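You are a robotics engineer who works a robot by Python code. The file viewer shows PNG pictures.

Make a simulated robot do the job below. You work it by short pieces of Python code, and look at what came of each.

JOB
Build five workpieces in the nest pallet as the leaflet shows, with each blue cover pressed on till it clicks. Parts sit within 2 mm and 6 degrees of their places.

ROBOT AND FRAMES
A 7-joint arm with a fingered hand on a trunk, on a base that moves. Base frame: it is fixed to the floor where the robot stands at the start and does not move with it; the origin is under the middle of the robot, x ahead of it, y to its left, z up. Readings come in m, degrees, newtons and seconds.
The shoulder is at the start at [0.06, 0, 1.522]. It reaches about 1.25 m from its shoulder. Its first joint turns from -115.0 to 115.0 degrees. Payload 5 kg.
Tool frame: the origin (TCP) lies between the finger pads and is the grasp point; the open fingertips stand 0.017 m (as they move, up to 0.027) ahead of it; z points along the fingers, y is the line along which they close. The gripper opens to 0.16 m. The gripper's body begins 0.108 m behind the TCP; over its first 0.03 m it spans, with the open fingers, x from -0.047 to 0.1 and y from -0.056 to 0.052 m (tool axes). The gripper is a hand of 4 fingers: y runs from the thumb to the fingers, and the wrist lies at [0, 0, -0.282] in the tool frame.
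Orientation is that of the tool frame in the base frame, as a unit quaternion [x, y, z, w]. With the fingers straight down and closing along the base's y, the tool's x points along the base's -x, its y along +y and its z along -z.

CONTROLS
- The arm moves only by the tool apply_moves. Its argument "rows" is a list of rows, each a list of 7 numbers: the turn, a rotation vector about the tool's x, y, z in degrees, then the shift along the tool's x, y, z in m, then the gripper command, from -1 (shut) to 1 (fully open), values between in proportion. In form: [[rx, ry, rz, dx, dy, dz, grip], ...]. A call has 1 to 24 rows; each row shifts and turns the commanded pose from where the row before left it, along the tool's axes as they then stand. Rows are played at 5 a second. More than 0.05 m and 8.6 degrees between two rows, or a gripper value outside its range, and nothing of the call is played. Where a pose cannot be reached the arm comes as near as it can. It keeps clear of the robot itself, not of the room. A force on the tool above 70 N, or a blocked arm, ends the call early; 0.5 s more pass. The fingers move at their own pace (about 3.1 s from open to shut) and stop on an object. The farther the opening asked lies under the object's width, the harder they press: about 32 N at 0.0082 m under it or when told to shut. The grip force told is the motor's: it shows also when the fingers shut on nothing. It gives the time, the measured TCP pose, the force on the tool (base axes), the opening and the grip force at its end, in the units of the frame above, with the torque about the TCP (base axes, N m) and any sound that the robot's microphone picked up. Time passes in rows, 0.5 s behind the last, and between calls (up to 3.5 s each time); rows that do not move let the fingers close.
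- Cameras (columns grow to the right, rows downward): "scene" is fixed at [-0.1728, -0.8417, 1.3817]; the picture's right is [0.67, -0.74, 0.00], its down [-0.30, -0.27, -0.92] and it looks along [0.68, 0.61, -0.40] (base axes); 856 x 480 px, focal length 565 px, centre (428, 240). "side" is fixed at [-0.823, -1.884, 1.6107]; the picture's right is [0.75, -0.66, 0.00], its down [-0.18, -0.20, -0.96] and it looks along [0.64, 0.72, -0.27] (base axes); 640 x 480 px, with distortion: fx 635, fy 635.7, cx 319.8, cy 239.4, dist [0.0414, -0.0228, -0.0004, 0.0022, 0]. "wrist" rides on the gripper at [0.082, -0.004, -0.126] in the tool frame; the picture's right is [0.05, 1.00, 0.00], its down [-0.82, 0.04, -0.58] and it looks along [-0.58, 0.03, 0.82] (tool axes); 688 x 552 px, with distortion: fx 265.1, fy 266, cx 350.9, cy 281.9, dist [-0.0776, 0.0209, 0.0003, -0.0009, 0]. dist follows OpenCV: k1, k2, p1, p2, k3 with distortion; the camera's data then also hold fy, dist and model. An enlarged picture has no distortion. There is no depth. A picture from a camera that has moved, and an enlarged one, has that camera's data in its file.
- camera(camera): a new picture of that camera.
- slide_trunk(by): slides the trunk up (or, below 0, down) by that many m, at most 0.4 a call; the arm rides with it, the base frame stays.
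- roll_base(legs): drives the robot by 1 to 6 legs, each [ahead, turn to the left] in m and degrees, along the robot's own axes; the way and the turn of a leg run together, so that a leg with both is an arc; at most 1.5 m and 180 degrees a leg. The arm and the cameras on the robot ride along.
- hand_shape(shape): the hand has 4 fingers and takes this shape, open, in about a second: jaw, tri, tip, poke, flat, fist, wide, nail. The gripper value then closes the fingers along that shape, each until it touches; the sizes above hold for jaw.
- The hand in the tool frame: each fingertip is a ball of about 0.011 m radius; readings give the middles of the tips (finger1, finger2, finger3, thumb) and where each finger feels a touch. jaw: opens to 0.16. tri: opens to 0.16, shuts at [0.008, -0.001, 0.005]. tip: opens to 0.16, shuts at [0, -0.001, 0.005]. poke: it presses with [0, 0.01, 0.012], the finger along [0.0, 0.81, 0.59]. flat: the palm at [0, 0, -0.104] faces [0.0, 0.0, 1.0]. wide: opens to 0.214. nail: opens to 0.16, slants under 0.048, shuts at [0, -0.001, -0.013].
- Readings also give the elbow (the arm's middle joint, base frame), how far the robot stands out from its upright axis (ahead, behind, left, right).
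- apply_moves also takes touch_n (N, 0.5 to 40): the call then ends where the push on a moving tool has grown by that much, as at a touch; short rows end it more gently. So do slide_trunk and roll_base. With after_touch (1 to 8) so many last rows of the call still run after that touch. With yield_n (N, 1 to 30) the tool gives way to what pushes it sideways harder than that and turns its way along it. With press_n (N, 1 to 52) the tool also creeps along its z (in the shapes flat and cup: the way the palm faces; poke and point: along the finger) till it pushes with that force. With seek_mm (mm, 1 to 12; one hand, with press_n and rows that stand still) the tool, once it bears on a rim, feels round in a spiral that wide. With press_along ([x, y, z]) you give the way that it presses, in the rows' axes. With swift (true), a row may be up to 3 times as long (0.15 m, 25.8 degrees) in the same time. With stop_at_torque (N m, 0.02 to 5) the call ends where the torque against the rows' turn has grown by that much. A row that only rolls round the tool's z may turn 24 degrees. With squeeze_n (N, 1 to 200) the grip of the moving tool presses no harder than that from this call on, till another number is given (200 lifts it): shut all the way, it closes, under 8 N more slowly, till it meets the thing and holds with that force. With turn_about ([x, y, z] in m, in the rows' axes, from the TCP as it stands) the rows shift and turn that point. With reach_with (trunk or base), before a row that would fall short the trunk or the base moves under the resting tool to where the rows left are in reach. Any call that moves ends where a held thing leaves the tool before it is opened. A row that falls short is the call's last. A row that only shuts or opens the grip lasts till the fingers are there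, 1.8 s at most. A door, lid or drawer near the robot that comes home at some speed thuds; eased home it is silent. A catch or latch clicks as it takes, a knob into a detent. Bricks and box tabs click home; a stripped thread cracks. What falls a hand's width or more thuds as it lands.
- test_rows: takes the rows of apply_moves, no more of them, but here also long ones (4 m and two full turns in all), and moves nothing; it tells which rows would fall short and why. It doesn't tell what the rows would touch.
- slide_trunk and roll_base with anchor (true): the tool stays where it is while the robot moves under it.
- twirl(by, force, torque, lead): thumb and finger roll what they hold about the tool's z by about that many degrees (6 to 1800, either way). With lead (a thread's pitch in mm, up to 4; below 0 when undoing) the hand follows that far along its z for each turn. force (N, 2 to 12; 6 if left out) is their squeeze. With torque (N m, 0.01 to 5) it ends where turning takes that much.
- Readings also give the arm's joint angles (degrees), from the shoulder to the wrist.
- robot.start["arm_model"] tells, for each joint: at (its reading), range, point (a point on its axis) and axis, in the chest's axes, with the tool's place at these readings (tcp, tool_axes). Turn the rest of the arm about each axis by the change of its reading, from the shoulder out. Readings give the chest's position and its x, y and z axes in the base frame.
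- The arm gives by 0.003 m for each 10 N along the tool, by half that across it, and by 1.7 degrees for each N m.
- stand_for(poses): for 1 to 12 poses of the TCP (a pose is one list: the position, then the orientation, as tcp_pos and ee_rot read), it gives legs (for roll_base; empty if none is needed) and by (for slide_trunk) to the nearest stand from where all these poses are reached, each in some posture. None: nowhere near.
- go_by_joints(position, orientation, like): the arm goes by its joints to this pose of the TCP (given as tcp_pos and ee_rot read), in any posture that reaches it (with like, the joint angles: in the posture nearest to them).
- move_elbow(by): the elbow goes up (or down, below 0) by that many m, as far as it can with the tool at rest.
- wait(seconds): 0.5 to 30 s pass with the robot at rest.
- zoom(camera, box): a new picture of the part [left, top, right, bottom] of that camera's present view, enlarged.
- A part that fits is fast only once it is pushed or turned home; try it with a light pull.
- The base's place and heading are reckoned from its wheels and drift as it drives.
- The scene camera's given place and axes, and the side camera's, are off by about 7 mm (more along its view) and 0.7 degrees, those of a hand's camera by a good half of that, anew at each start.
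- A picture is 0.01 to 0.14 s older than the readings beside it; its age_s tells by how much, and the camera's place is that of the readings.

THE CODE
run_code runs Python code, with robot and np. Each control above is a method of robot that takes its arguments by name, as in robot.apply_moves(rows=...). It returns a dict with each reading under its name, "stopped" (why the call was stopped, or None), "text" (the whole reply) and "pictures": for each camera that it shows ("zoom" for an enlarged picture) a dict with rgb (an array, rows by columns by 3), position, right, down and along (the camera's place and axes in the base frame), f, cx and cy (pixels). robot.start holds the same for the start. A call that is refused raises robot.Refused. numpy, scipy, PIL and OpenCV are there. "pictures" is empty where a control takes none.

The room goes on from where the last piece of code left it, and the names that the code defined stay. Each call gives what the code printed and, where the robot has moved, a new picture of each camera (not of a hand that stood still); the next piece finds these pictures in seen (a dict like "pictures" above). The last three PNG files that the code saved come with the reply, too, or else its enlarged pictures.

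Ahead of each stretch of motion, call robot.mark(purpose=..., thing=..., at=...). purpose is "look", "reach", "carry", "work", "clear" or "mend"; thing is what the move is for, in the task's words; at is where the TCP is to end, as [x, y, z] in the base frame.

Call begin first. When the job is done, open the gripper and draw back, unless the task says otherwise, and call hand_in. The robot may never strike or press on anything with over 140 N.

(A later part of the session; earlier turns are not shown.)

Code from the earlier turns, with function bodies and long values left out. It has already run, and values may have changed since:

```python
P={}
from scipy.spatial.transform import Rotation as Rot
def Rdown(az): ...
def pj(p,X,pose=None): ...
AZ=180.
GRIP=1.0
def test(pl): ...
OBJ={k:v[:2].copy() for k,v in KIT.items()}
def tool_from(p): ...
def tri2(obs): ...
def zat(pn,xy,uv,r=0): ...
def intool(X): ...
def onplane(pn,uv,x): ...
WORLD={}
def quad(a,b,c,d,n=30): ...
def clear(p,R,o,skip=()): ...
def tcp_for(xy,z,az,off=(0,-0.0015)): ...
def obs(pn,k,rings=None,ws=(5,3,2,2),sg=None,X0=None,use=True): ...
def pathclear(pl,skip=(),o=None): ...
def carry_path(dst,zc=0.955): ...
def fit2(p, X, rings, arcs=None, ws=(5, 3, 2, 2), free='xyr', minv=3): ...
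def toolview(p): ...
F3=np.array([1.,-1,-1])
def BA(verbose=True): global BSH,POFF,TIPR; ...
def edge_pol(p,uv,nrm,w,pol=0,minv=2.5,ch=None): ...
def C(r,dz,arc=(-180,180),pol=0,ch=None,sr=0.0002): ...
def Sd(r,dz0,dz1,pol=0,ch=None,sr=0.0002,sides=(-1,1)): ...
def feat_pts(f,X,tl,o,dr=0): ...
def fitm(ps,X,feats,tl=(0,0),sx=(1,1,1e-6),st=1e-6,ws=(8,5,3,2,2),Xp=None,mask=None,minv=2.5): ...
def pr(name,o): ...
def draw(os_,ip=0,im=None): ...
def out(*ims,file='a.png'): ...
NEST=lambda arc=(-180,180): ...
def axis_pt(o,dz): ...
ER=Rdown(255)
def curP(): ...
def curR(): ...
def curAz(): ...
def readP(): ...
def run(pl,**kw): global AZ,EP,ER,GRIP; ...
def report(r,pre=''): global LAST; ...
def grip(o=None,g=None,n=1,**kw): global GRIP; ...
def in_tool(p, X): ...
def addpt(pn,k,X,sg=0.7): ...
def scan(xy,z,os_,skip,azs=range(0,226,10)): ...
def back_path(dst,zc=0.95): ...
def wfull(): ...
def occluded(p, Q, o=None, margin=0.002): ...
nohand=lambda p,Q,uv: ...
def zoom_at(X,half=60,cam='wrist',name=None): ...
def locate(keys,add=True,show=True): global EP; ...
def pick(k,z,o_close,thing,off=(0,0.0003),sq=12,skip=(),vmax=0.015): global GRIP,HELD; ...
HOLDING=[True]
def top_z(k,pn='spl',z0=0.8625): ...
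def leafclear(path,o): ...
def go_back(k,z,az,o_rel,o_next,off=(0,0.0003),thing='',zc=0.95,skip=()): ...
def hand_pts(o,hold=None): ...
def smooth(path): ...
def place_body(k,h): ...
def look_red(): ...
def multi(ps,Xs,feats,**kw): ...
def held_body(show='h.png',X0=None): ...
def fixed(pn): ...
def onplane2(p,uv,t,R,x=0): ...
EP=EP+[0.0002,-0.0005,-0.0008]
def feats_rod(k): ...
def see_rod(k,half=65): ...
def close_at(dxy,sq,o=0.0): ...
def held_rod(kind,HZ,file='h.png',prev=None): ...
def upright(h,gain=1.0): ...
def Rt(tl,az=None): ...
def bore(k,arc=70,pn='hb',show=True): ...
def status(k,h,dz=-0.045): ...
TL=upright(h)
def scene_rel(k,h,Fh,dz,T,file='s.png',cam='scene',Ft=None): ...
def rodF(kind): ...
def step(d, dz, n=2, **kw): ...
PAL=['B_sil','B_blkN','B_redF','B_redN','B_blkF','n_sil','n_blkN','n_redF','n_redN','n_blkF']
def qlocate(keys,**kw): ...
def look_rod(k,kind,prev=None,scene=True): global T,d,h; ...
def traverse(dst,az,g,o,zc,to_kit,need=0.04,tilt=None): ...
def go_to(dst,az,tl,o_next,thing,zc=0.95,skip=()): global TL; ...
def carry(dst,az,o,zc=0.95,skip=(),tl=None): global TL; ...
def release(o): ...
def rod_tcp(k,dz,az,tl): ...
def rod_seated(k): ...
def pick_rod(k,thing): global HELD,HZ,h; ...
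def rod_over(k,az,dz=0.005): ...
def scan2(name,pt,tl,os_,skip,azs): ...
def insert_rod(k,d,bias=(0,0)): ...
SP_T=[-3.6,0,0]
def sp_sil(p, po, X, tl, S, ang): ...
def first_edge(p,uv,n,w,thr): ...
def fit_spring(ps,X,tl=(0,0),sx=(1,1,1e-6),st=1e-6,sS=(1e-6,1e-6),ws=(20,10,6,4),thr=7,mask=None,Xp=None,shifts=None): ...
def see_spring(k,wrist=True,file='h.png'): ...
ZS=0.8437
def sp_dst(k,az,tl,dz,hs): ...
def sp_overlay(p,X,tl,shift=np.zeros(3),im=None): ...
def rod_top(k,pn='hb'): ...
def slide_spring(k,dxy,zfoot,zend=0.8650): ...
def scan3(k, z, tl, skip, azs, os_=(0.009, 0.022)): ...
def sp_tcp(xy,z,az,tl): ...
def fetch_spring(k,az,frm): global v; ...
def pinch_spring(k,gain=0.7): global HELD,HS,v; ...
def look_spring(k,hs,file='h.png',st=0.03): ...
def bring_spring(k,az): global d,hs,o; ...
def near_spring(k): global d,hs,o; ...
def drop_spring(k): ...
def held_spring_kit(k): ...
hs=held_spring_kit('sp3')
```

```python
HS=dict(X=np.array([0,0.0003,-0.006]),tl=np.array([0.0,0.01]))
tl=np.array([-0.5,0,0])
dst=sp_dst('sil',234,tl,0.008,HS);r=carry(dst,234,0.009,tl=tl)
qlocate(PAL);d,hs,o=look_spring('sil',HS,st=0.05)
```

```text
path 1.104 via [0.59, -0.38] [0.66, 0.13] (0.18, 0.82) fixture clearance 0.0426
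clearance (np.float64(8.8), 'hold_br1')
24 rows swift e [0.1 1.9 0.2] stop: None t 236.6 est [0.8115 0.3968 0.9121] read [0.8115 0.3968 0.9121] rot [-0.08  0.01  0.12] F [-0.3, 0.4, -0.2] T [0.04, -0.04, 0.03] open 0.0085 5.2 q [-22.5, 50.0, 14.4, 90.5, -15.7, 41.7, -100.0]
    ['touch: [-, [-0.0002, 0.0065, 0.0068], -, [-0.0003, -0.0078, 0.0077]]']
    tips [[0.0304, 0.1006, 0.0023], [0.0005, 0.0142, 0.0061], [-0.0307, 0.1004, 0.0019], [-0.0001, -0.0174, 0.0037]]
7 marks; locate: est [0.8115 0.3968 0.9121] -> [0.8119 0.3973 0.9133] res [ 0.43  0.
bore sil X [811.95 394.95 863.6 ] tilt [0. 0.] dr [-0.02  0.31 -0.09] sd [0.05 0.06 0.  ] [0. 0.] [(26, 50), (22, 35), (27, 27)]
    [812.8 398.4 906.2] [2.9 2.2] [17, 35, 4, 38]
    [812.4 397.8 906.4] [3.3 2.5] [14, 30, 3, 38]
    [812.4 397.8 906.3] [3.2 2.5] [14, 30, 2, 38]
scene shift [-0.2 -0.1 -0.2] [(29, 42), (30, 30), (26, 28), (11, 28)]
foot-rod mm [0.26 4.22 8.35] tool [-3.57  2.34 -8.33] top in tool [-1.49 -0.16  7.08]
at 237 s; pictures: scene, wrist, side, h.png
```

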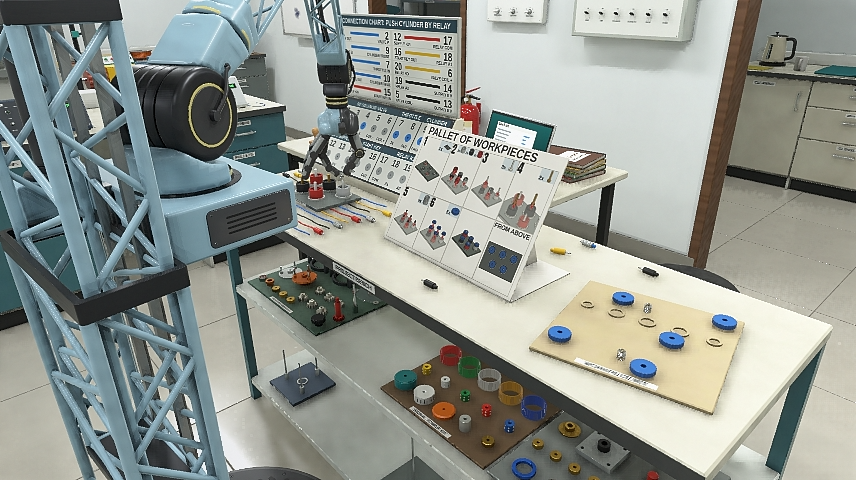

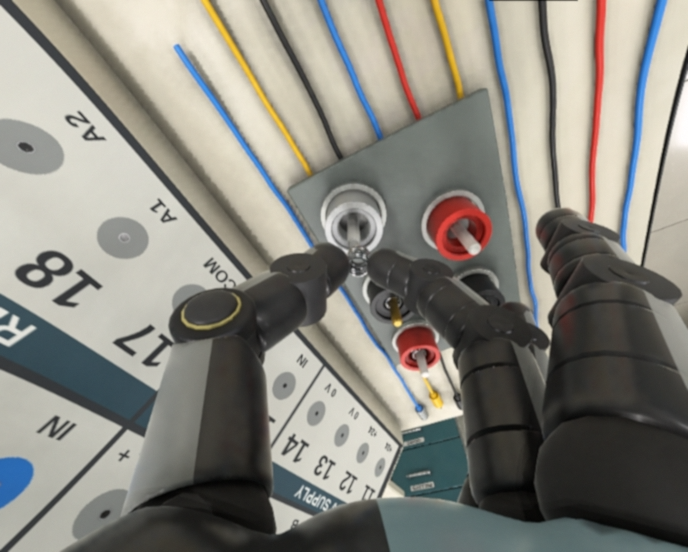

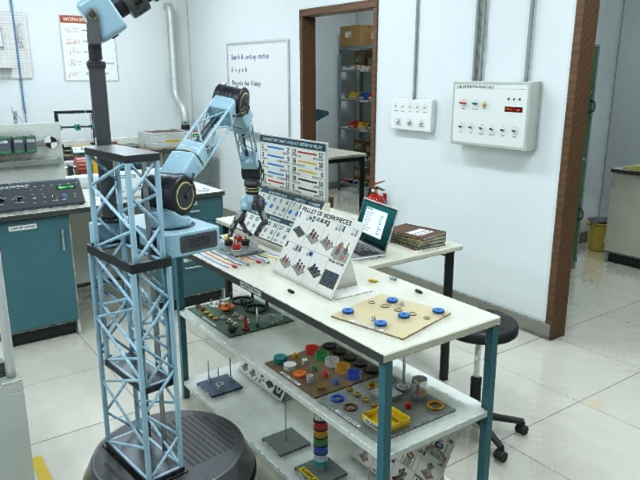

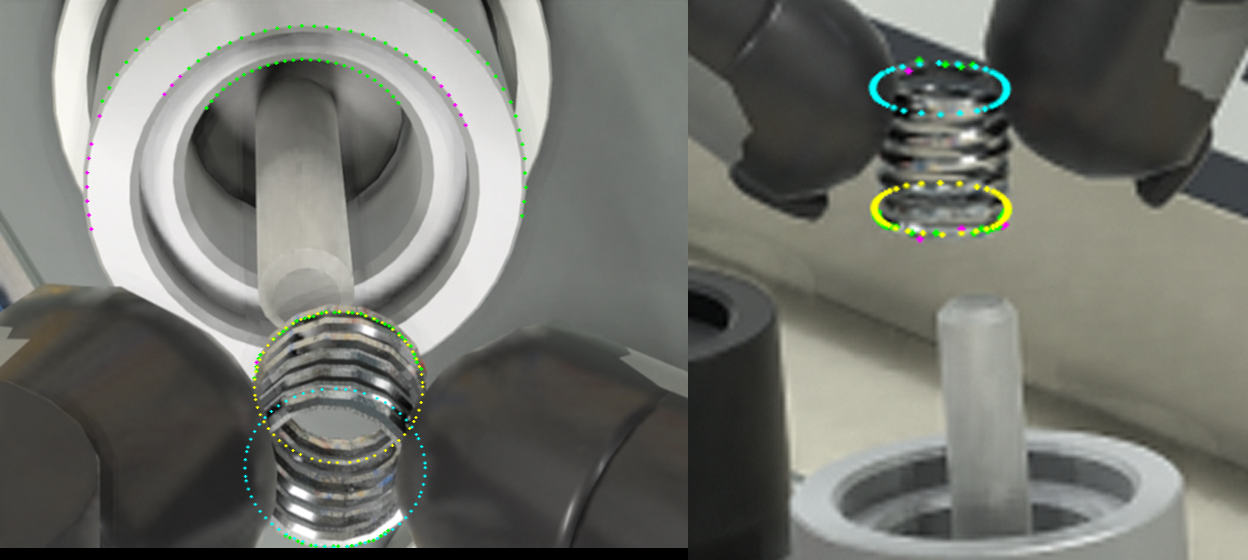

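```python
d=d+ER.apply([0.0004,0,0])
HOLDING[0]=True;print(clear(np.r_[EP[:2]-d[:2],0.886],ER,0.009,['B_sil','R_sil']))
near_spring('sil')
```

```text
(np.float64(11.4), 'B_redN')
3 rows e [ 0.5 -2.3 -1.7] stop: None t 237.4 est [0.8117 0.3937 0.906 ] read [0.8122 0.3916 0.9044] rot [-0.26 -0.06  0.26] F [-0.1, -0.1, -0.4] T [0.02, 0.01, 0.04] open 0.0085 4.7 q [-22.3, 50.4, 14.3, 90.9, -15.9, 40.9, -100.1]
    ['touch: [-, [-0.0004, 0.0058, 0.0064], -, [-0.0002, -0.0074, 0.0071]]']
6 marks; locate: est [0.8117 0.3937 0.906 ] -> [0.8119 0.3924 0.9053] res [ 0.21 -0.
bore sil X [811.88 394.9  863.6 ] tilt [-0.  0.] dr [-0.01  0.3  -0.06] sd [0.04 0.05 0.  ] [0. 0.] [(45, 50), (23, 35), (27, 27)]
    [812.5 392.8 899.3] [4.5 2.3] [17, 33, 6, 31]
    [812.5 392.8 899.3] [4.5 2.3] [17, 33, 6, 29]
    [812.5 392.8 899.3] [4.1 2.2] [17, 34, 6, 26]
scene shift [-0.3  0.1 -0.2] [(29, 42), (30, 30), (26, 28), (17, 28)]
foot-rod mm [-0.07 -0.83  1.5 ] tool [ 0.71 -0.42 -1.51] top in tool [-0.68 -0.35  5.92]
at 237 s; pictures: scene, wrist, side, h.png
```

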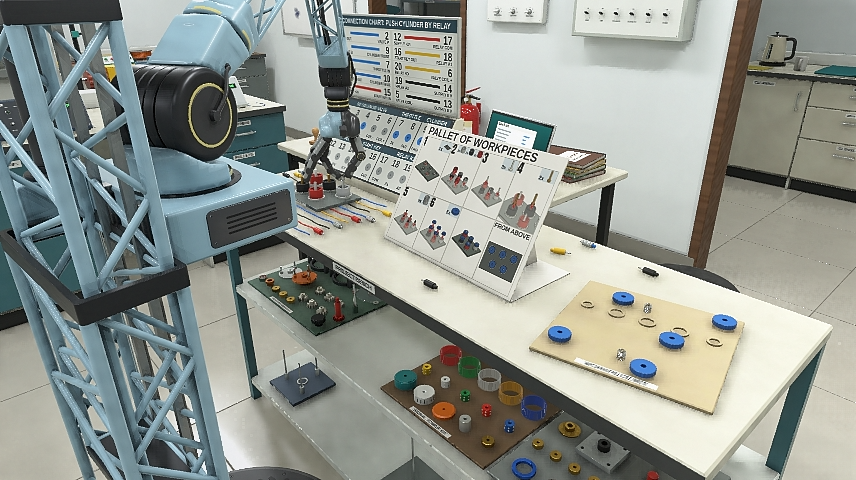

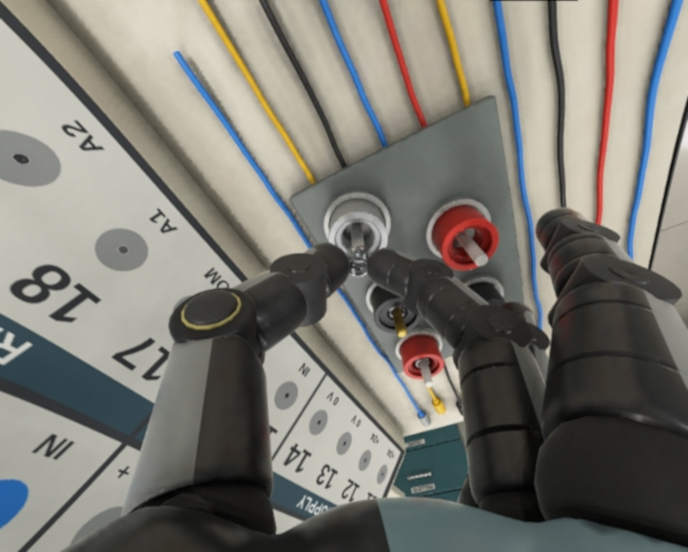

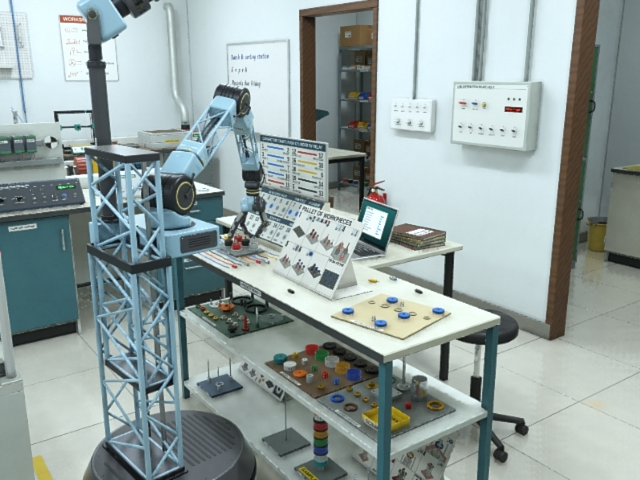

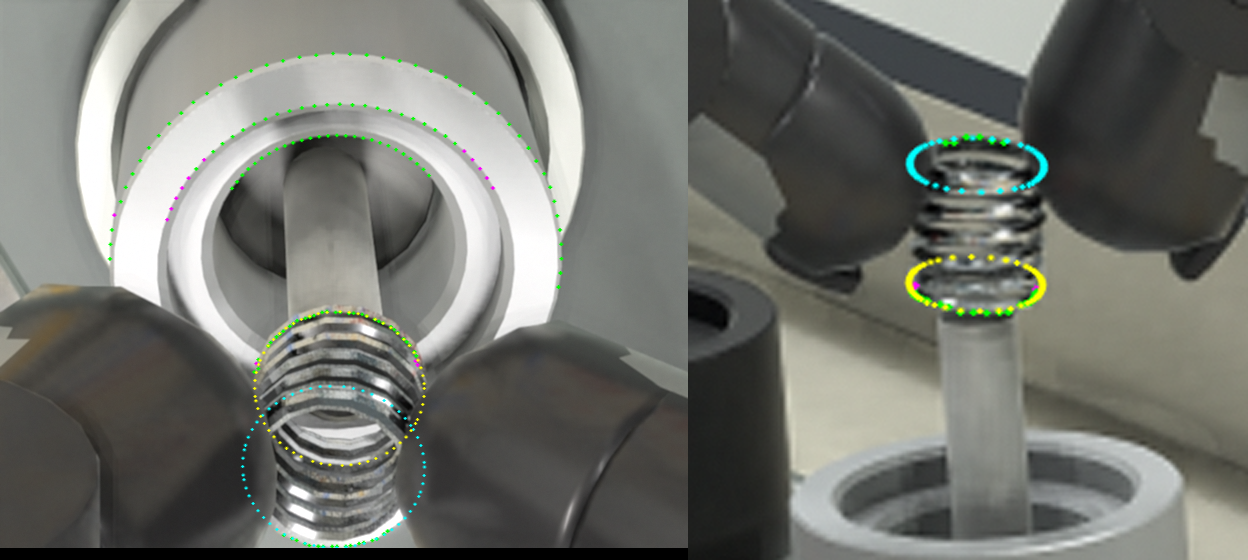

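```python
r=slide_spring('sil',np.array([0.0001,-0.0009]),0.8837+d[2],0.8652)
```

```text
8 rows e [-0.2 -1.2 -0.6] stop: None t 239.3 est [0.8117 0.3932 0.8852] read [0.8115 0.3921 0.8847] rot [-0.1  -0.09  0.24] F [-0.1, -0.3, -0.5] T [-0.03, -0.02, 0.02] open 0.0085 5.5 q [-22.5, 52.1, 14.0, 90.6, -16.4, 39.5, -99.8]
    ['touch: [-, [-0.0004, 0.0058, 0.0076], -, [0.0003, -0.0066, 0.0071]]']
at 240 s; pictures: scene, wrist, side, a.png
```

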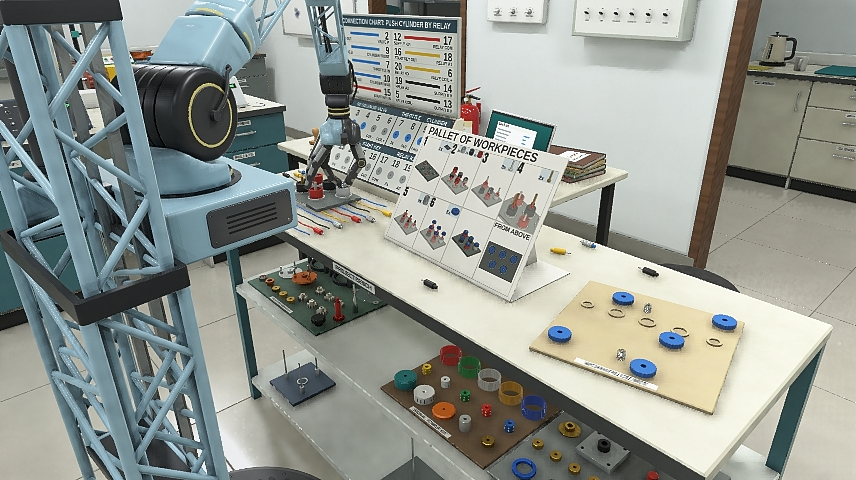

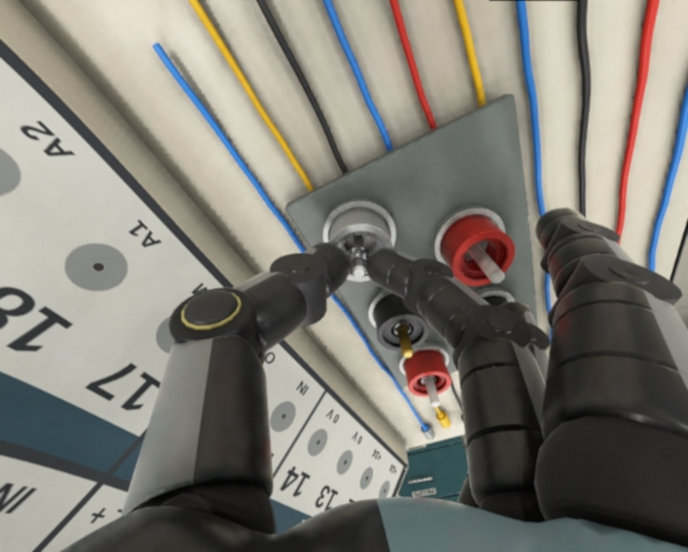

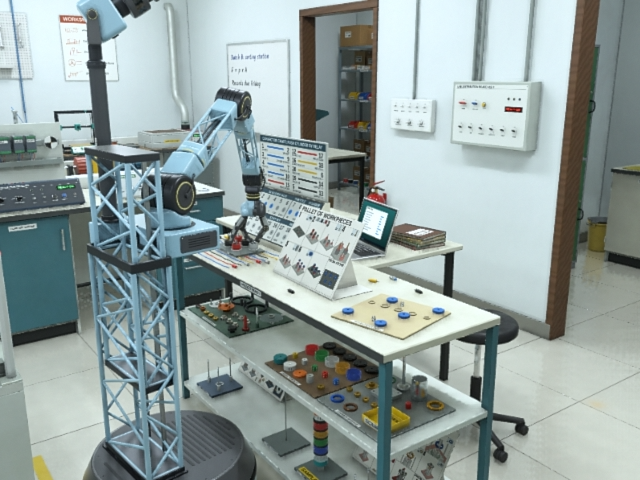

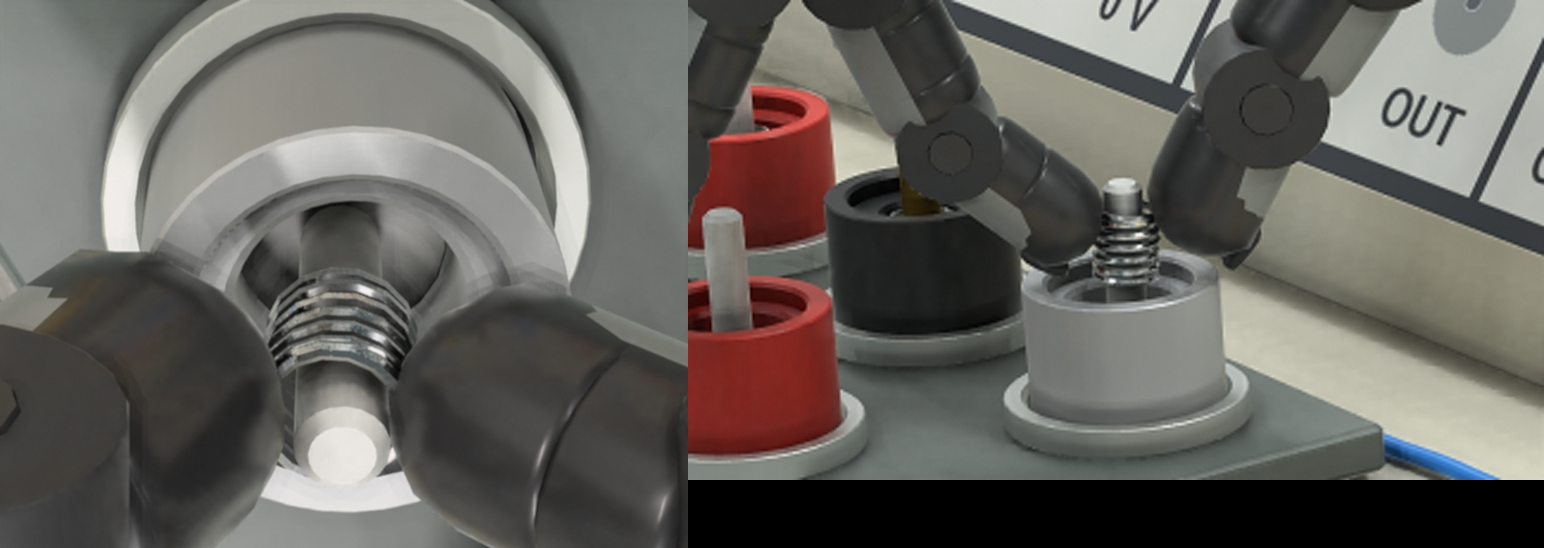

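```python
drop_spring('sil')
SPIN=np.array([0.0006,0.0,0.005])
scan3('sp4',0.8438,SP_T,['sp4'],list(range(90,121,3))+list(range(210,240,3)),(0.009,0.020))
scan3('sp5',0.8438,SP_T,['sp5'],list(range(45,66,3))+list(range(200,230,3)),(0.009,0.020))
print([(j['range']) for j in robot.start['arm_model']['joints']] if 'joints' in robot.start['arm_model'] else robot.start['arm_model'])
```

```text
grip stop: None t 241.2 est [0.8117 0.3932 0.8852] read [0.8115 0.392  0.8847] rot [-0.11 -0.09  0.25] F [0.8, -0.3, 0.5] T [-0.02, -0.02, -0.04] open 0.0192 0.0 q [-22.4, 52.0, 14.0, 90.6, -16.4, 39.5, -99.8]
    ['mean force: [-0.12, 0.05, -0.32]']
    tips [[0.0303, 0.1237, -0.014], [-0.0004, 0.0207, 0.0067], [-0.0299, 0.1227, -0.0128], [-0.0002, -0.0236, 0.0052]]
sp4 90:-1/-4 93:1/-1 96:2/0 99:6/3 102:5/5 105:4/4 108:3/3 111:1/2 114:0/2 117:0/1 120:-1/0 210:-1/-4 213:-1/-4 216:1/-1 219:3/0 222:4/4 225:5/6 228:7/7 231:7/7 234:8/8 237:9/9
sp5 45:3/5 48:8/7 51:10/10 54:9/9 57:8/8 60:7/8 63:6/7 200:1/2 203:1/4 206:2/5 209:3/6 212:4/7 215:5/3 218:5/2 221:5/2 224:5/2 227:5/2
{'at': [75.15, 47.94, 11.41, 118.33, -31.03, 16.57, -127.48], 'range': [[-112.0, 112.0], [-18.0, 155.0], [-147.0, 147.0], [2.0, 147.0], [-164.0, 164.0], [-115.0, 115.0], [-172.0, 172.0]], 'point': [[0.06, 0.0003, -0.0999], [0.06, 0.0003, 0.0001], [0.0884, -0.1072, 0.1004], [0.1704, -0.3832, 0.3031], [0.2184, -0.448, 0.1724], [0.2893, -0.5025, -0.128], [0.2893, -0.5025, -0.198]], 'axis': [[0.0, -0.0002, -1.0], [0.9666, 0.2562, 0.0], [0.1902, -0.7175, 0.67], [0.9136, 0.3793, 0.1468], [0.2262, -0.1738, -0.9585], [0.6086, 0.7935, -0.0002], [-0.0001, -0.0002, -1.0]], 'slides': [False, False, False, False, False, False, False], 'tcp': [0.2893, -0.5026, -0.4097], 'tool_axes': [[-1.0, 0.0, 0.0001], [0.0, 1.0, -0.0002], [-0.0001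, -0.0002, -1.0]]}
at 241 s; pictures: scene, wrist, side, a.png
```

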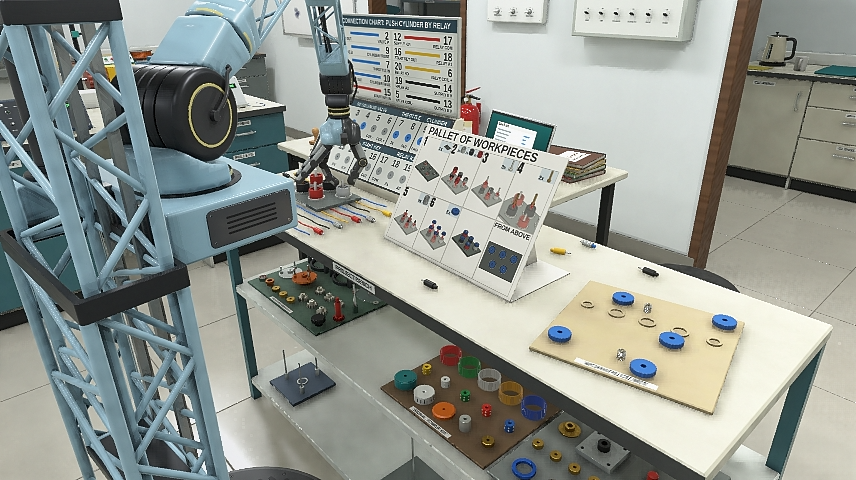

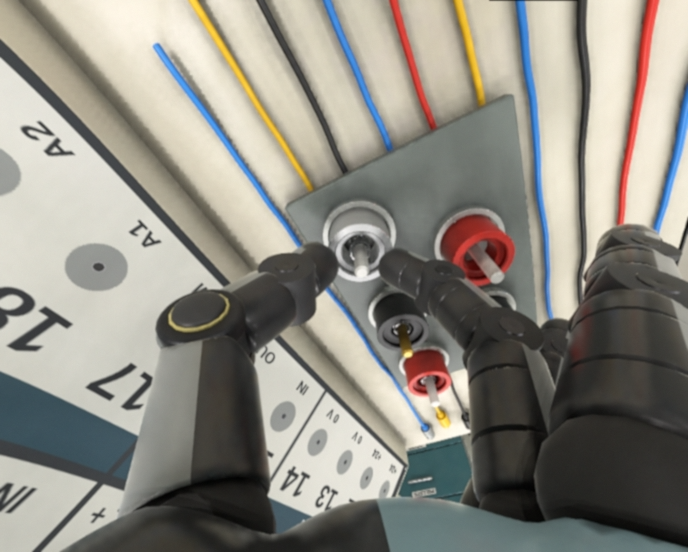

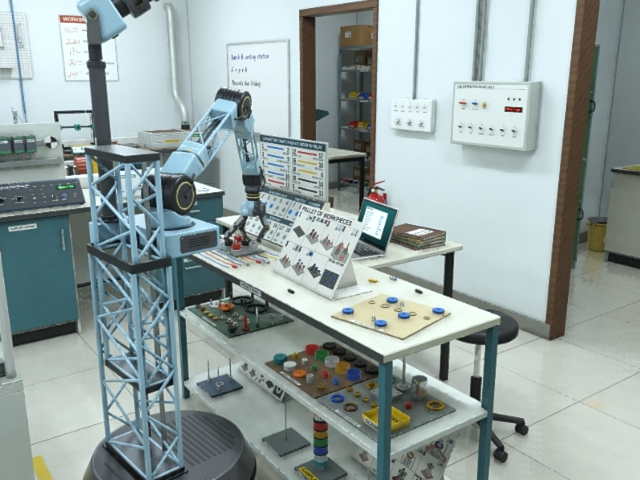

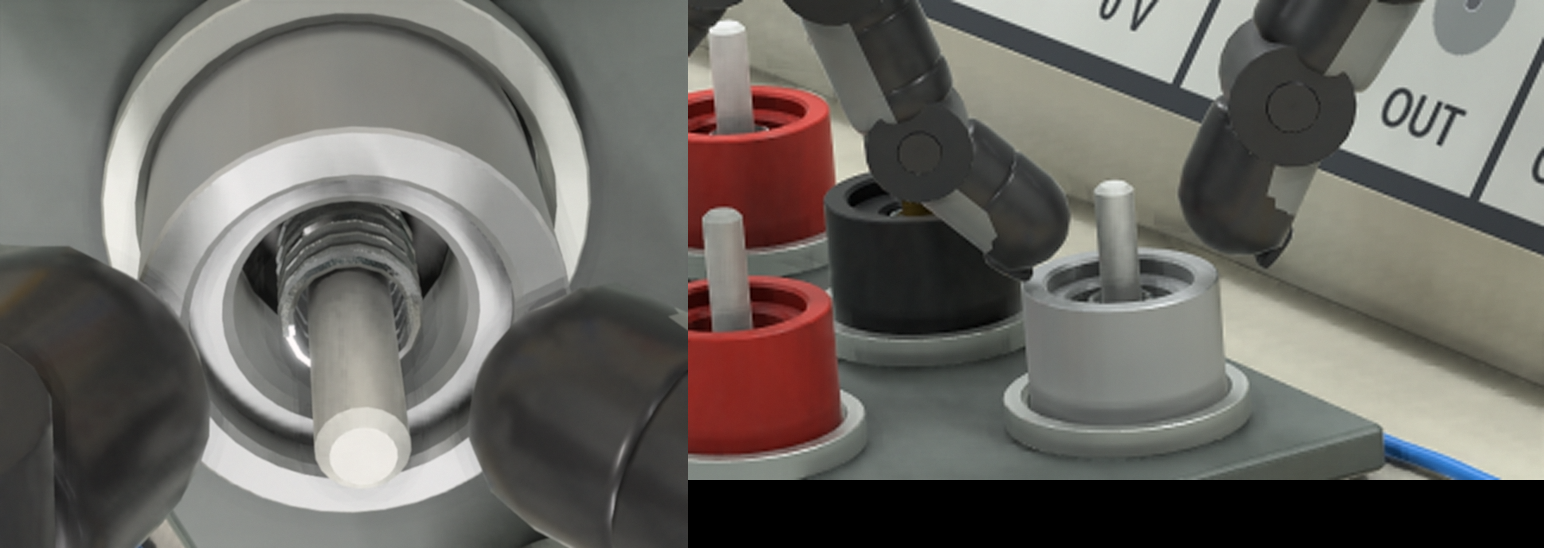

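```python
for k,az in(('sp4',228),('sp5',212)):
    dst=sp_tcp(OBJ[k],ZS,az,SP_T);pl=traverse(dst,az,GRIP,0.021,0.95,True,tilt=SP_T);test(pl)
```

```text
path 1.121 via [0.63, 0.13] [0.62, -0.31] (0.18, 0.82) fixture clearance 0.0494
every row is in reach
fingertips at the last pose, as now bent (base frame): [[0.488, -0.497, 0.869], [0.584, -0.543, 0.841], [0.529, -0.453, 0.868], [0.617, -0.573, 0.84]]
path 1.142 via [0.66, 0.22] [0.62, -0.38] (0.18, 0.82) fixture clearance 0.0408
every row is in reach
fingertips at the last pose, as now bent (base frame): [[0.681, -0.441, 0.869], [0.76, -0.512, 0.842], [0.732, -0.411, 0.868], [0.784, -0.55, 0.841]]
at 241 s; pictures: scene, wrist, side
```

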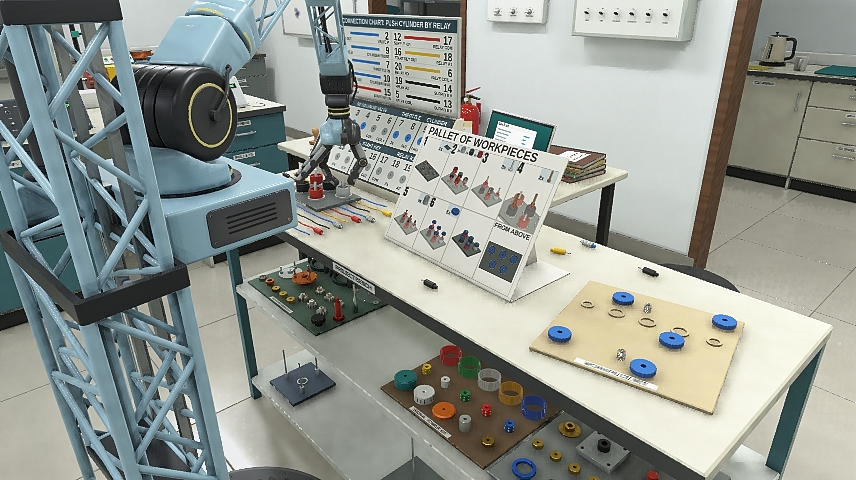

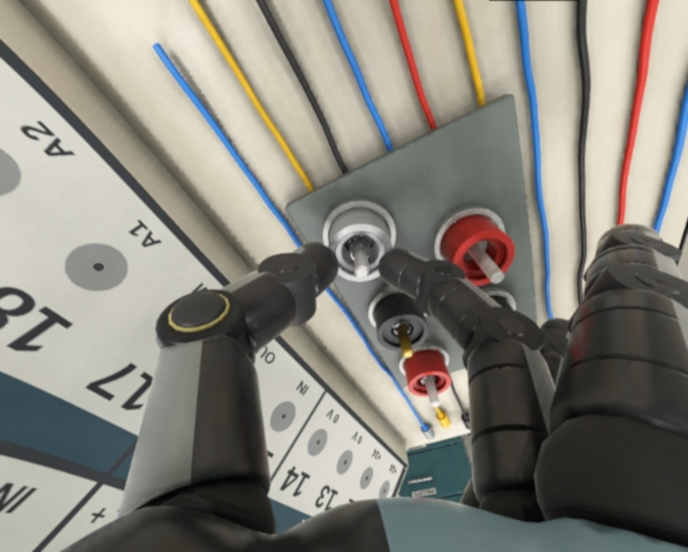

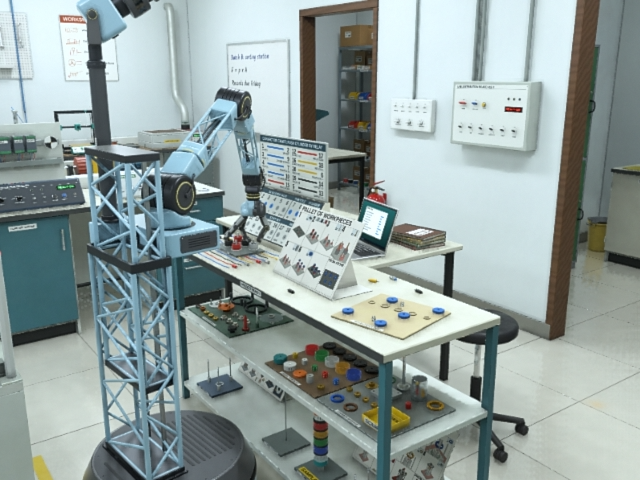

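```python
fetch_spring('sp4',228,'sil')
```

```text
path 1.1 via [0.63, 0.13] [0.62, -0.31] (0.18, 0.82) fixture clearance 0.0488
clearance (np.float64(12.7), 'sp4')
24 rows swift e [-0.8 -0.8 -2. ] stop: None t 246.6 est [ 0.6001 -0.5567  0.8678] read [ 0.6001 -0.5567  0.8677] rot [-0.16 -0.22  0.1 ] F [0.2, 0.5, -0.1] T [0.0, -0.02, 0.0] open 0.0193 0.1 q [74.6, 55.1, 30.1, 95.2, -37.3, 44.1, -163.9]
3 marks; locate: est [ 0.6001 -0.5567  0.8678] -> [ 0.6002 -0.5564  0.8675] res [-0.
sp4 scene X [ 600.07 -556.32  843.7 ] tilt [-0. -0.] dr [ 5.97 14.2 ] sd [0.13 0.08 0.  ] [0. 0.] [(34, 45), (36, 45)]
sp4 wrist X [ 600.86 -556.67  843.7 ] tilt [-0. -0.] dr [ 5.97 14.2 ] sd [0.04 0.05 0.  ] [0. 0.] [(27, 47), (38, 43)]
  top in tool [-0.19 -2.2  23.68]
  vs map [ 0.5 -0.6]
4 rows e [-0.2 -0.3  0.6] stop: None t 247.8 est [ 0.6015 -0.5566  0.849 ] read [ 0.6013 -0.5569  0.8495] rot [-0.09 -0.16  0.08] F [0.7, 0.2, -0.3] T [0.02, -0.02, 0.0] open 0.0197 0.0 q [73.9, 56.6, 29.2, 94.8, -37.9, 42.9, -163.4]
2 marks; locate: est [ 0.6015 -0.5566  0.849 ] -> [ 0.6014 -0.5567  0.8491] res [ 0.
sp4 scene X [ 600.09 -556.29  843.7 ] tilt [-0. -0.] dr [ 5.97 14.2 ] sd [0.13 0.08 0.  ] [0. 0.] [(34, 45), (32, 45)]
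sp4 wrist X [ 600.85 -556.82  843.7 ] tilt [-0. -0.] dr [ 5.97 14.2 ] sd [0.04 0.05 0.  ] [0. 0.] [(16, 47), (37, 43)]
  top in tool [ 0.51 -0.05  5.39]
[[0.03, 0.1233, -0.0131], [-0.0004, 0.0207, 0.0067], [-0.0298, 0.1221, -0.0132], [-0.0005, -0.0224, 0.0051]]
at 248 s; pictures: scene, wrist, side, h.png
```

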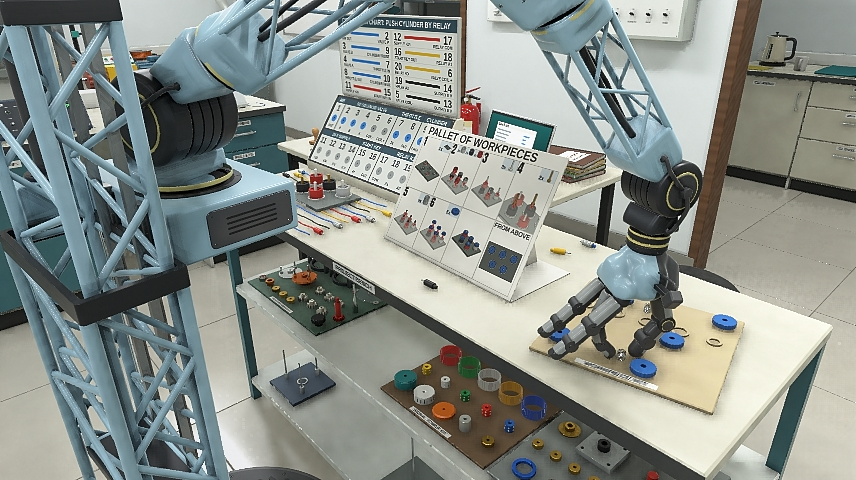

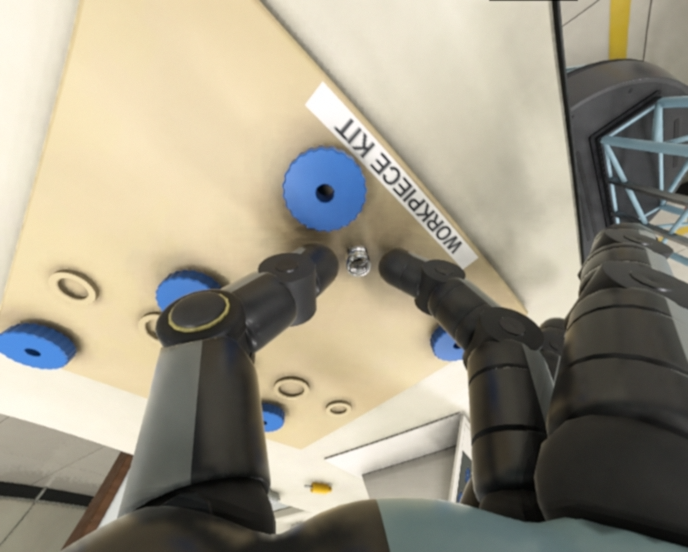

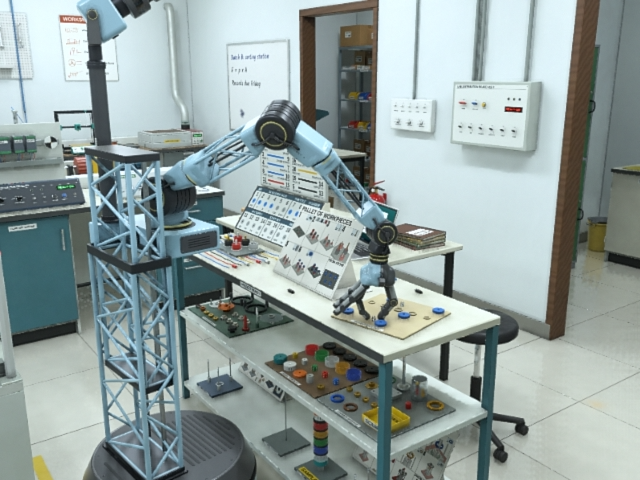

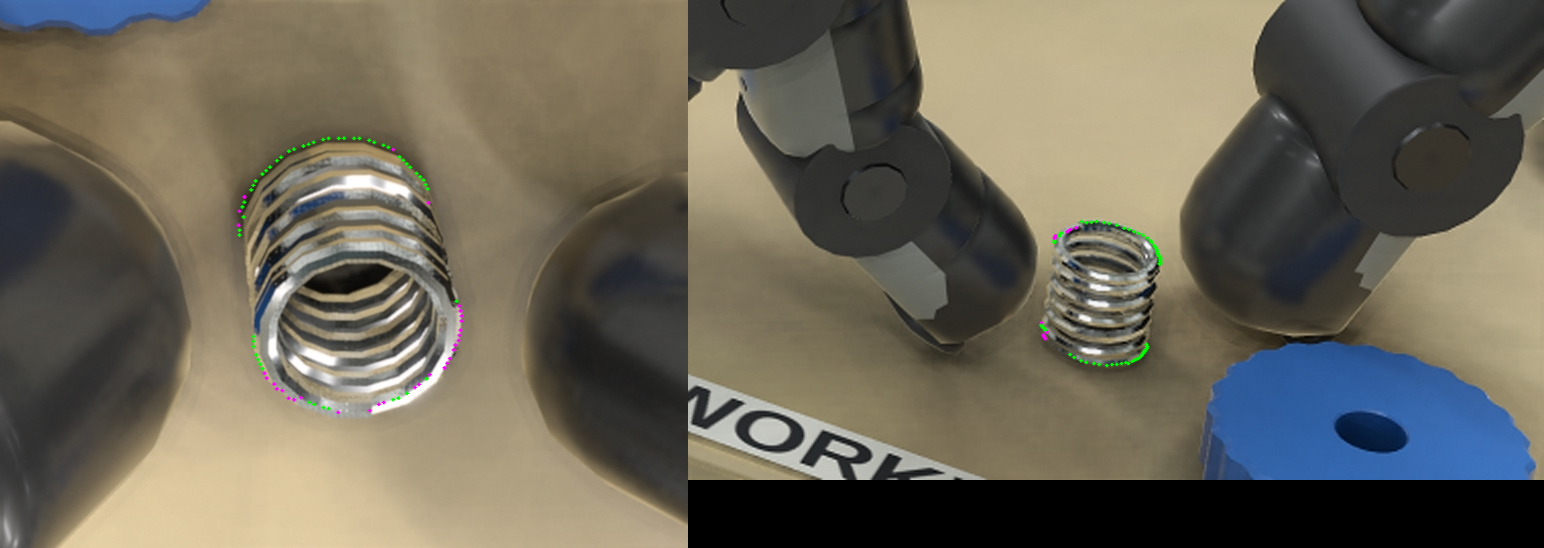

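```python
pinch_spring('sp4',0)
```

```text
trim [-0. -0.  0.]
1 rows e [-0.   0.   0.2] stop: None t 249.1 est [ 0.6014 -0.5567  0.8491] read [ 0.6014 -0.5566  0.8493] rot [-0.1  -0.17  0.06] F [0.7, 0.4, 0.3] T [0.0, 0.0, 0.01] open 0.0066 5.2 q [73.9, 56.6, 29.2, 94.8, -37.9, 42.9, -163.3]
    ['mean force: [0.02, 0.01, 0.28]', 'touch: [-, [-0.0007, 0.0077, 0.0058], -, [0.0008, -0.0072, 0.007]]']
    tips [[0.0292, 0.111, -0.0035], [0.0002, 0.015, 0.0068], [-0.0305, 0.1143, -0.0048], [0.0, -0.0179, 0.0052]]
2 marks; locate: est [ 0.6014 -0.5567  0.8491] -> [ 0.6015 -0.5564  0.8489] res [ 0.
sp4 scene X [ 600.02 -555.97  843.7 ] tilt [-0. -0.] dr [ 5.97 14.2 ] sd [0.15 0.09 0.  ] [0. 0.] [(8, 45), (40, 45)]
sp4 wrist X [ 600.63 -556.4   843.7 ] tilt [ 0. -0.] dr [ 5.97 14.2 ] sd [0.06 0.06 0.  ] [0. 0.] [(8, 47), (27, 43)]
  top in tool [0.58 0.28 5.19]
at 249 s; pictures: scene, wrist, side, h.png
```

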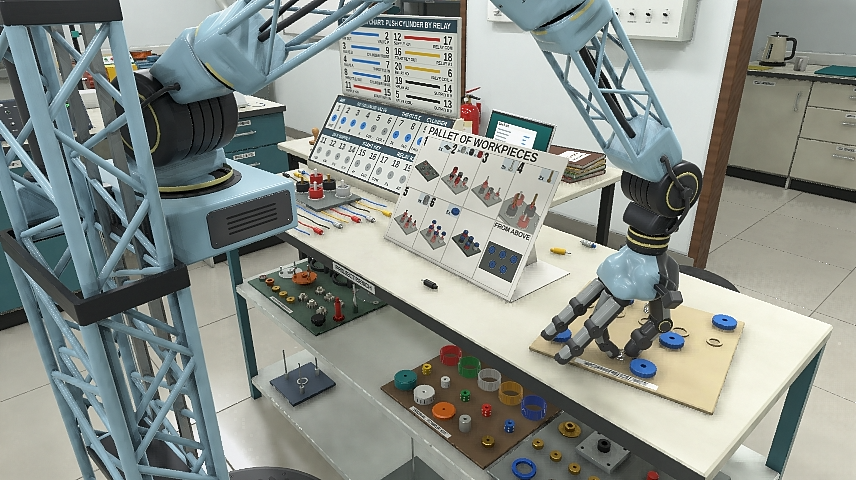

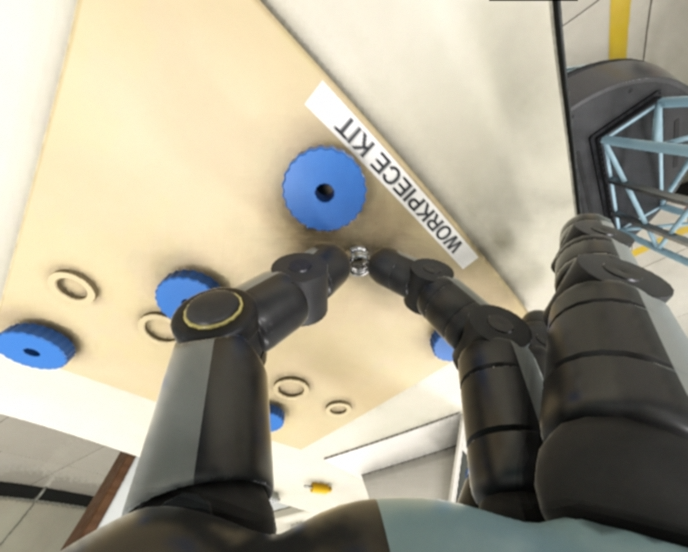

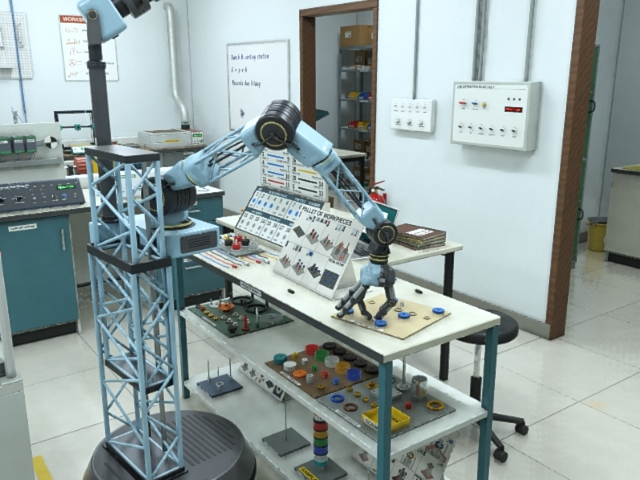

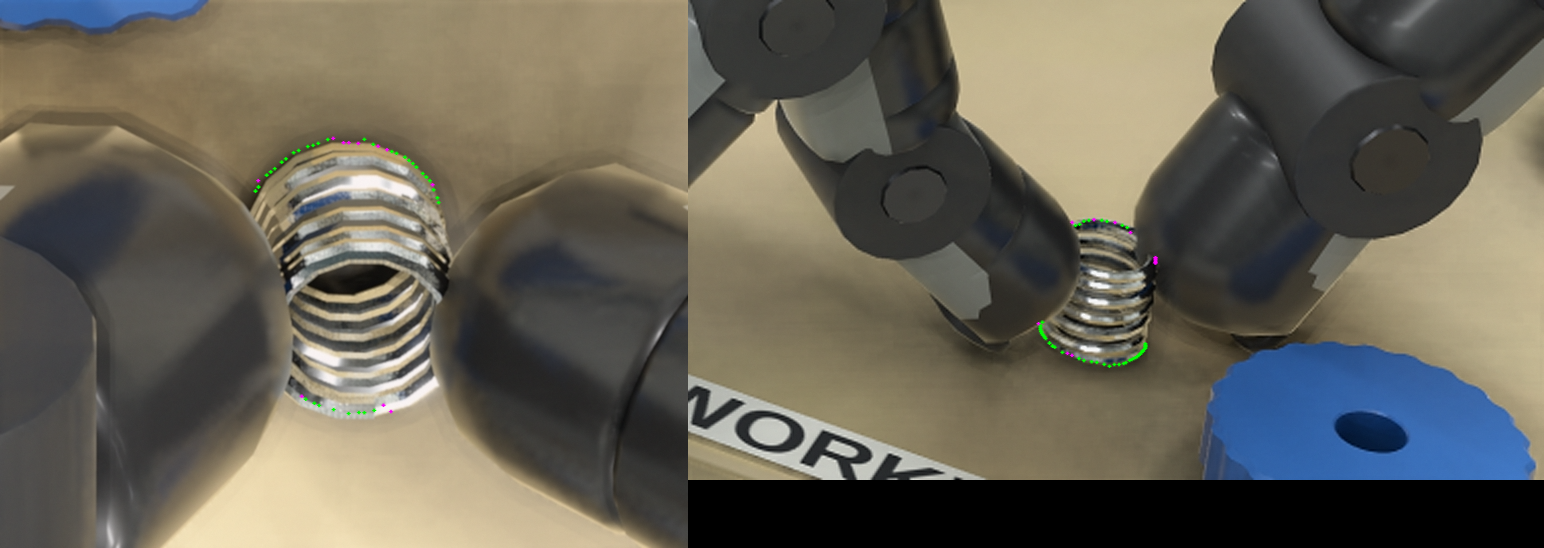

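```python
def bring_spring(k,az):
    global d,hs,o
    dst=sp_dst(k,az,TL,0.008,HS)+[-0.0005,-0.002,0];r=carry(dst,az,0.009)
    qlocate(PAL);d,hs,o=look_spring(k,HS)
bring_spring('redN',230)
```

```text
path 1.114 via [0.62, -0.31] [0.66, 0.13] (0.18, 0.82) fixture clearance 0.0453
clearance (np.float64(7.6), 'cov2')
24 rows swift e [ 0.9 -0.4  2.3] stop: None t 254.4 est [0.7501 0.4391 0.9133] read [0.7502 0.4391 0.9133] rot [-0.15  0.07  0.4 ] F [-0.3, 0.4, 0.7] T [0.05, 0.0, -0.02] open 0.0061 5.0 q [-13.8, 52.5, 33.4, 94.7, -33.0, 43.9, -78.4]
    ['touch: [-, [-0.0003, 0.007, 0.0059], -, [0.001, -0.0071, 0.0059]]']
    tips [[0.0304, 0.1, 0.0019], [0.0002, 0.015, 0.0068], [-0.0302, 0.1003, 0.0019], [0.0, -0.0179, 0.0052]]
6 marks; locate: est [0.7501 0.4391 0.9133] -> [0.7497 0.4402 0.9138] res [ 0.55  0.
bore redN X [749.07 441.32 863.6 ] tilt [-0.  0.] dr [ 0.02  0.34 -0.05] sd [0.04 0.05 0.  ] [0. 0.] [(44, 50), (23, 35), (11, 27)]
    [749.7 441.2 907. ] [1.2 1.3] [14, 29, 5, 42]
    [749.3 441.5 907.5] [-1.5  0.2] [16, 33, 3, 33]
    [749.5 441.5 907.1] [-0.6  0.6] [12, 30, 5, 37]
scene shift [-0.1 -0.   0. ] [(26, 42), (30, 30), (25, 28), (28, 28)]
foot-rod mm [0.14 0.2  9.08] tool [-0.24  0.59 -9.06] top in tool [-0.74  0.21  6.87]
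at 254 s; pictures: scene, wrist, side, h.png
```

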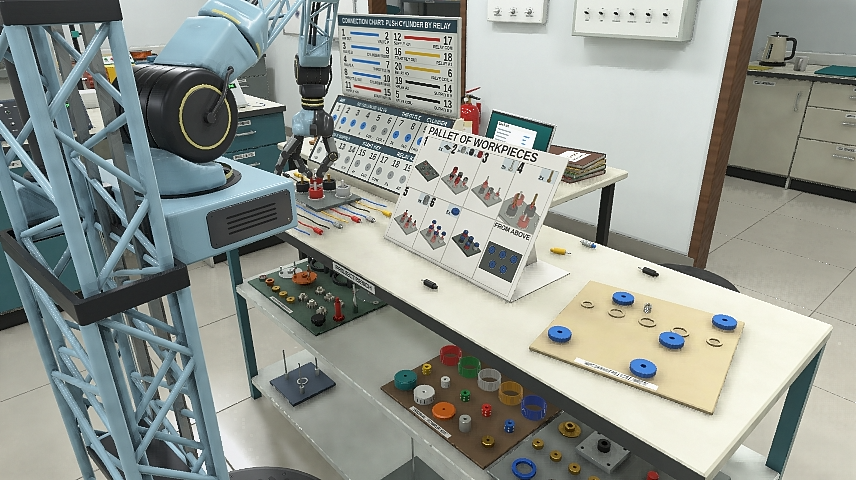

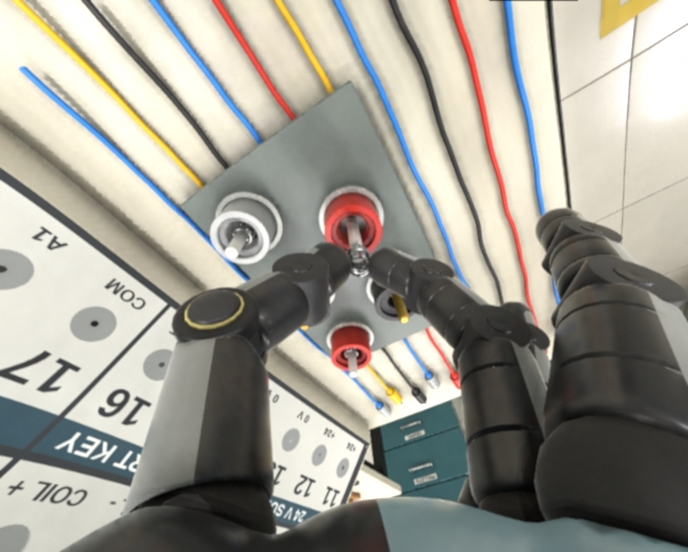

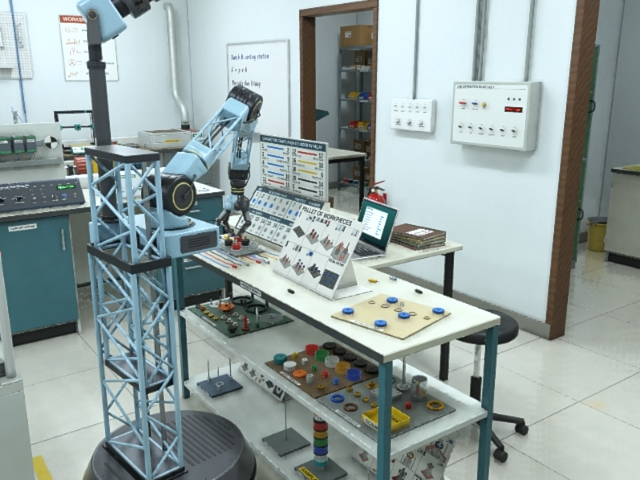

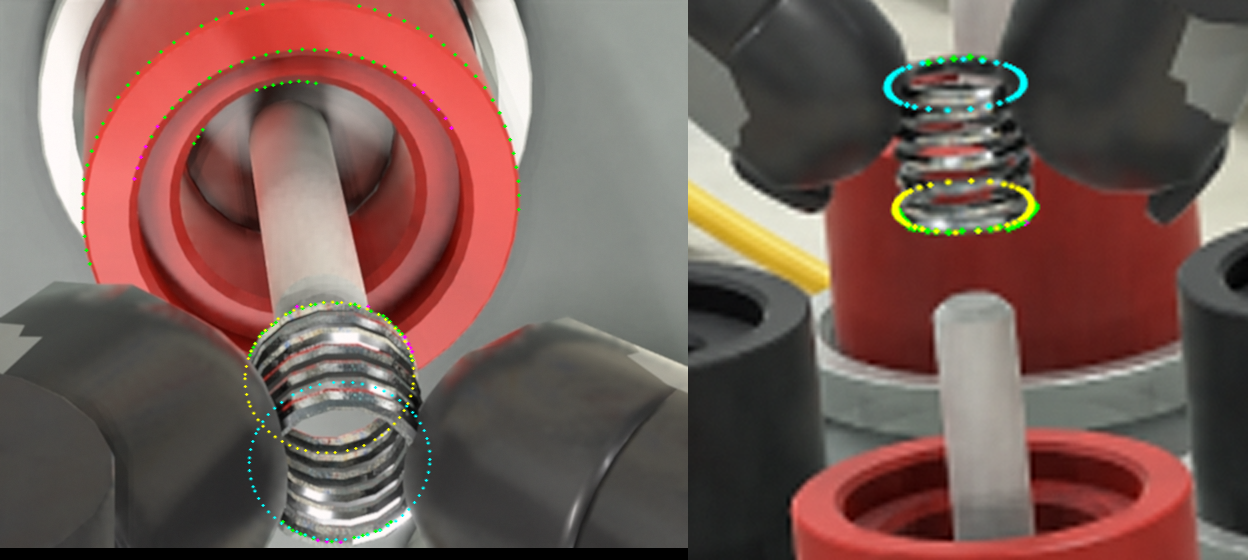

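```python
r=slide_spring('redN',np.array([0.0,0.0002]),0.8837+d[2],0.8652)
```

```text
9 rows e [ 0.6 -0.1 -1. ] stop: None t 256.5 est [0.7498 0.44   0.8861] read [0.7503 0.4399 0.8853] rot [-0.09 -0.06  0.4 ] F [0.9, -0.2, -0.2] T [-0.02, 0.01, -0.03] open 0.0061 4.9 q [-14.7, 54.6, 32.1, 94.3, -34.2, 42.0, -77.8]
    ['touch: [-, [0.0006, 0.0077, 0.0058], -, [-0.0005, -0.0069, 0.0062]]']
at 257 s; pictures: scene, wrist, side, a.png
```

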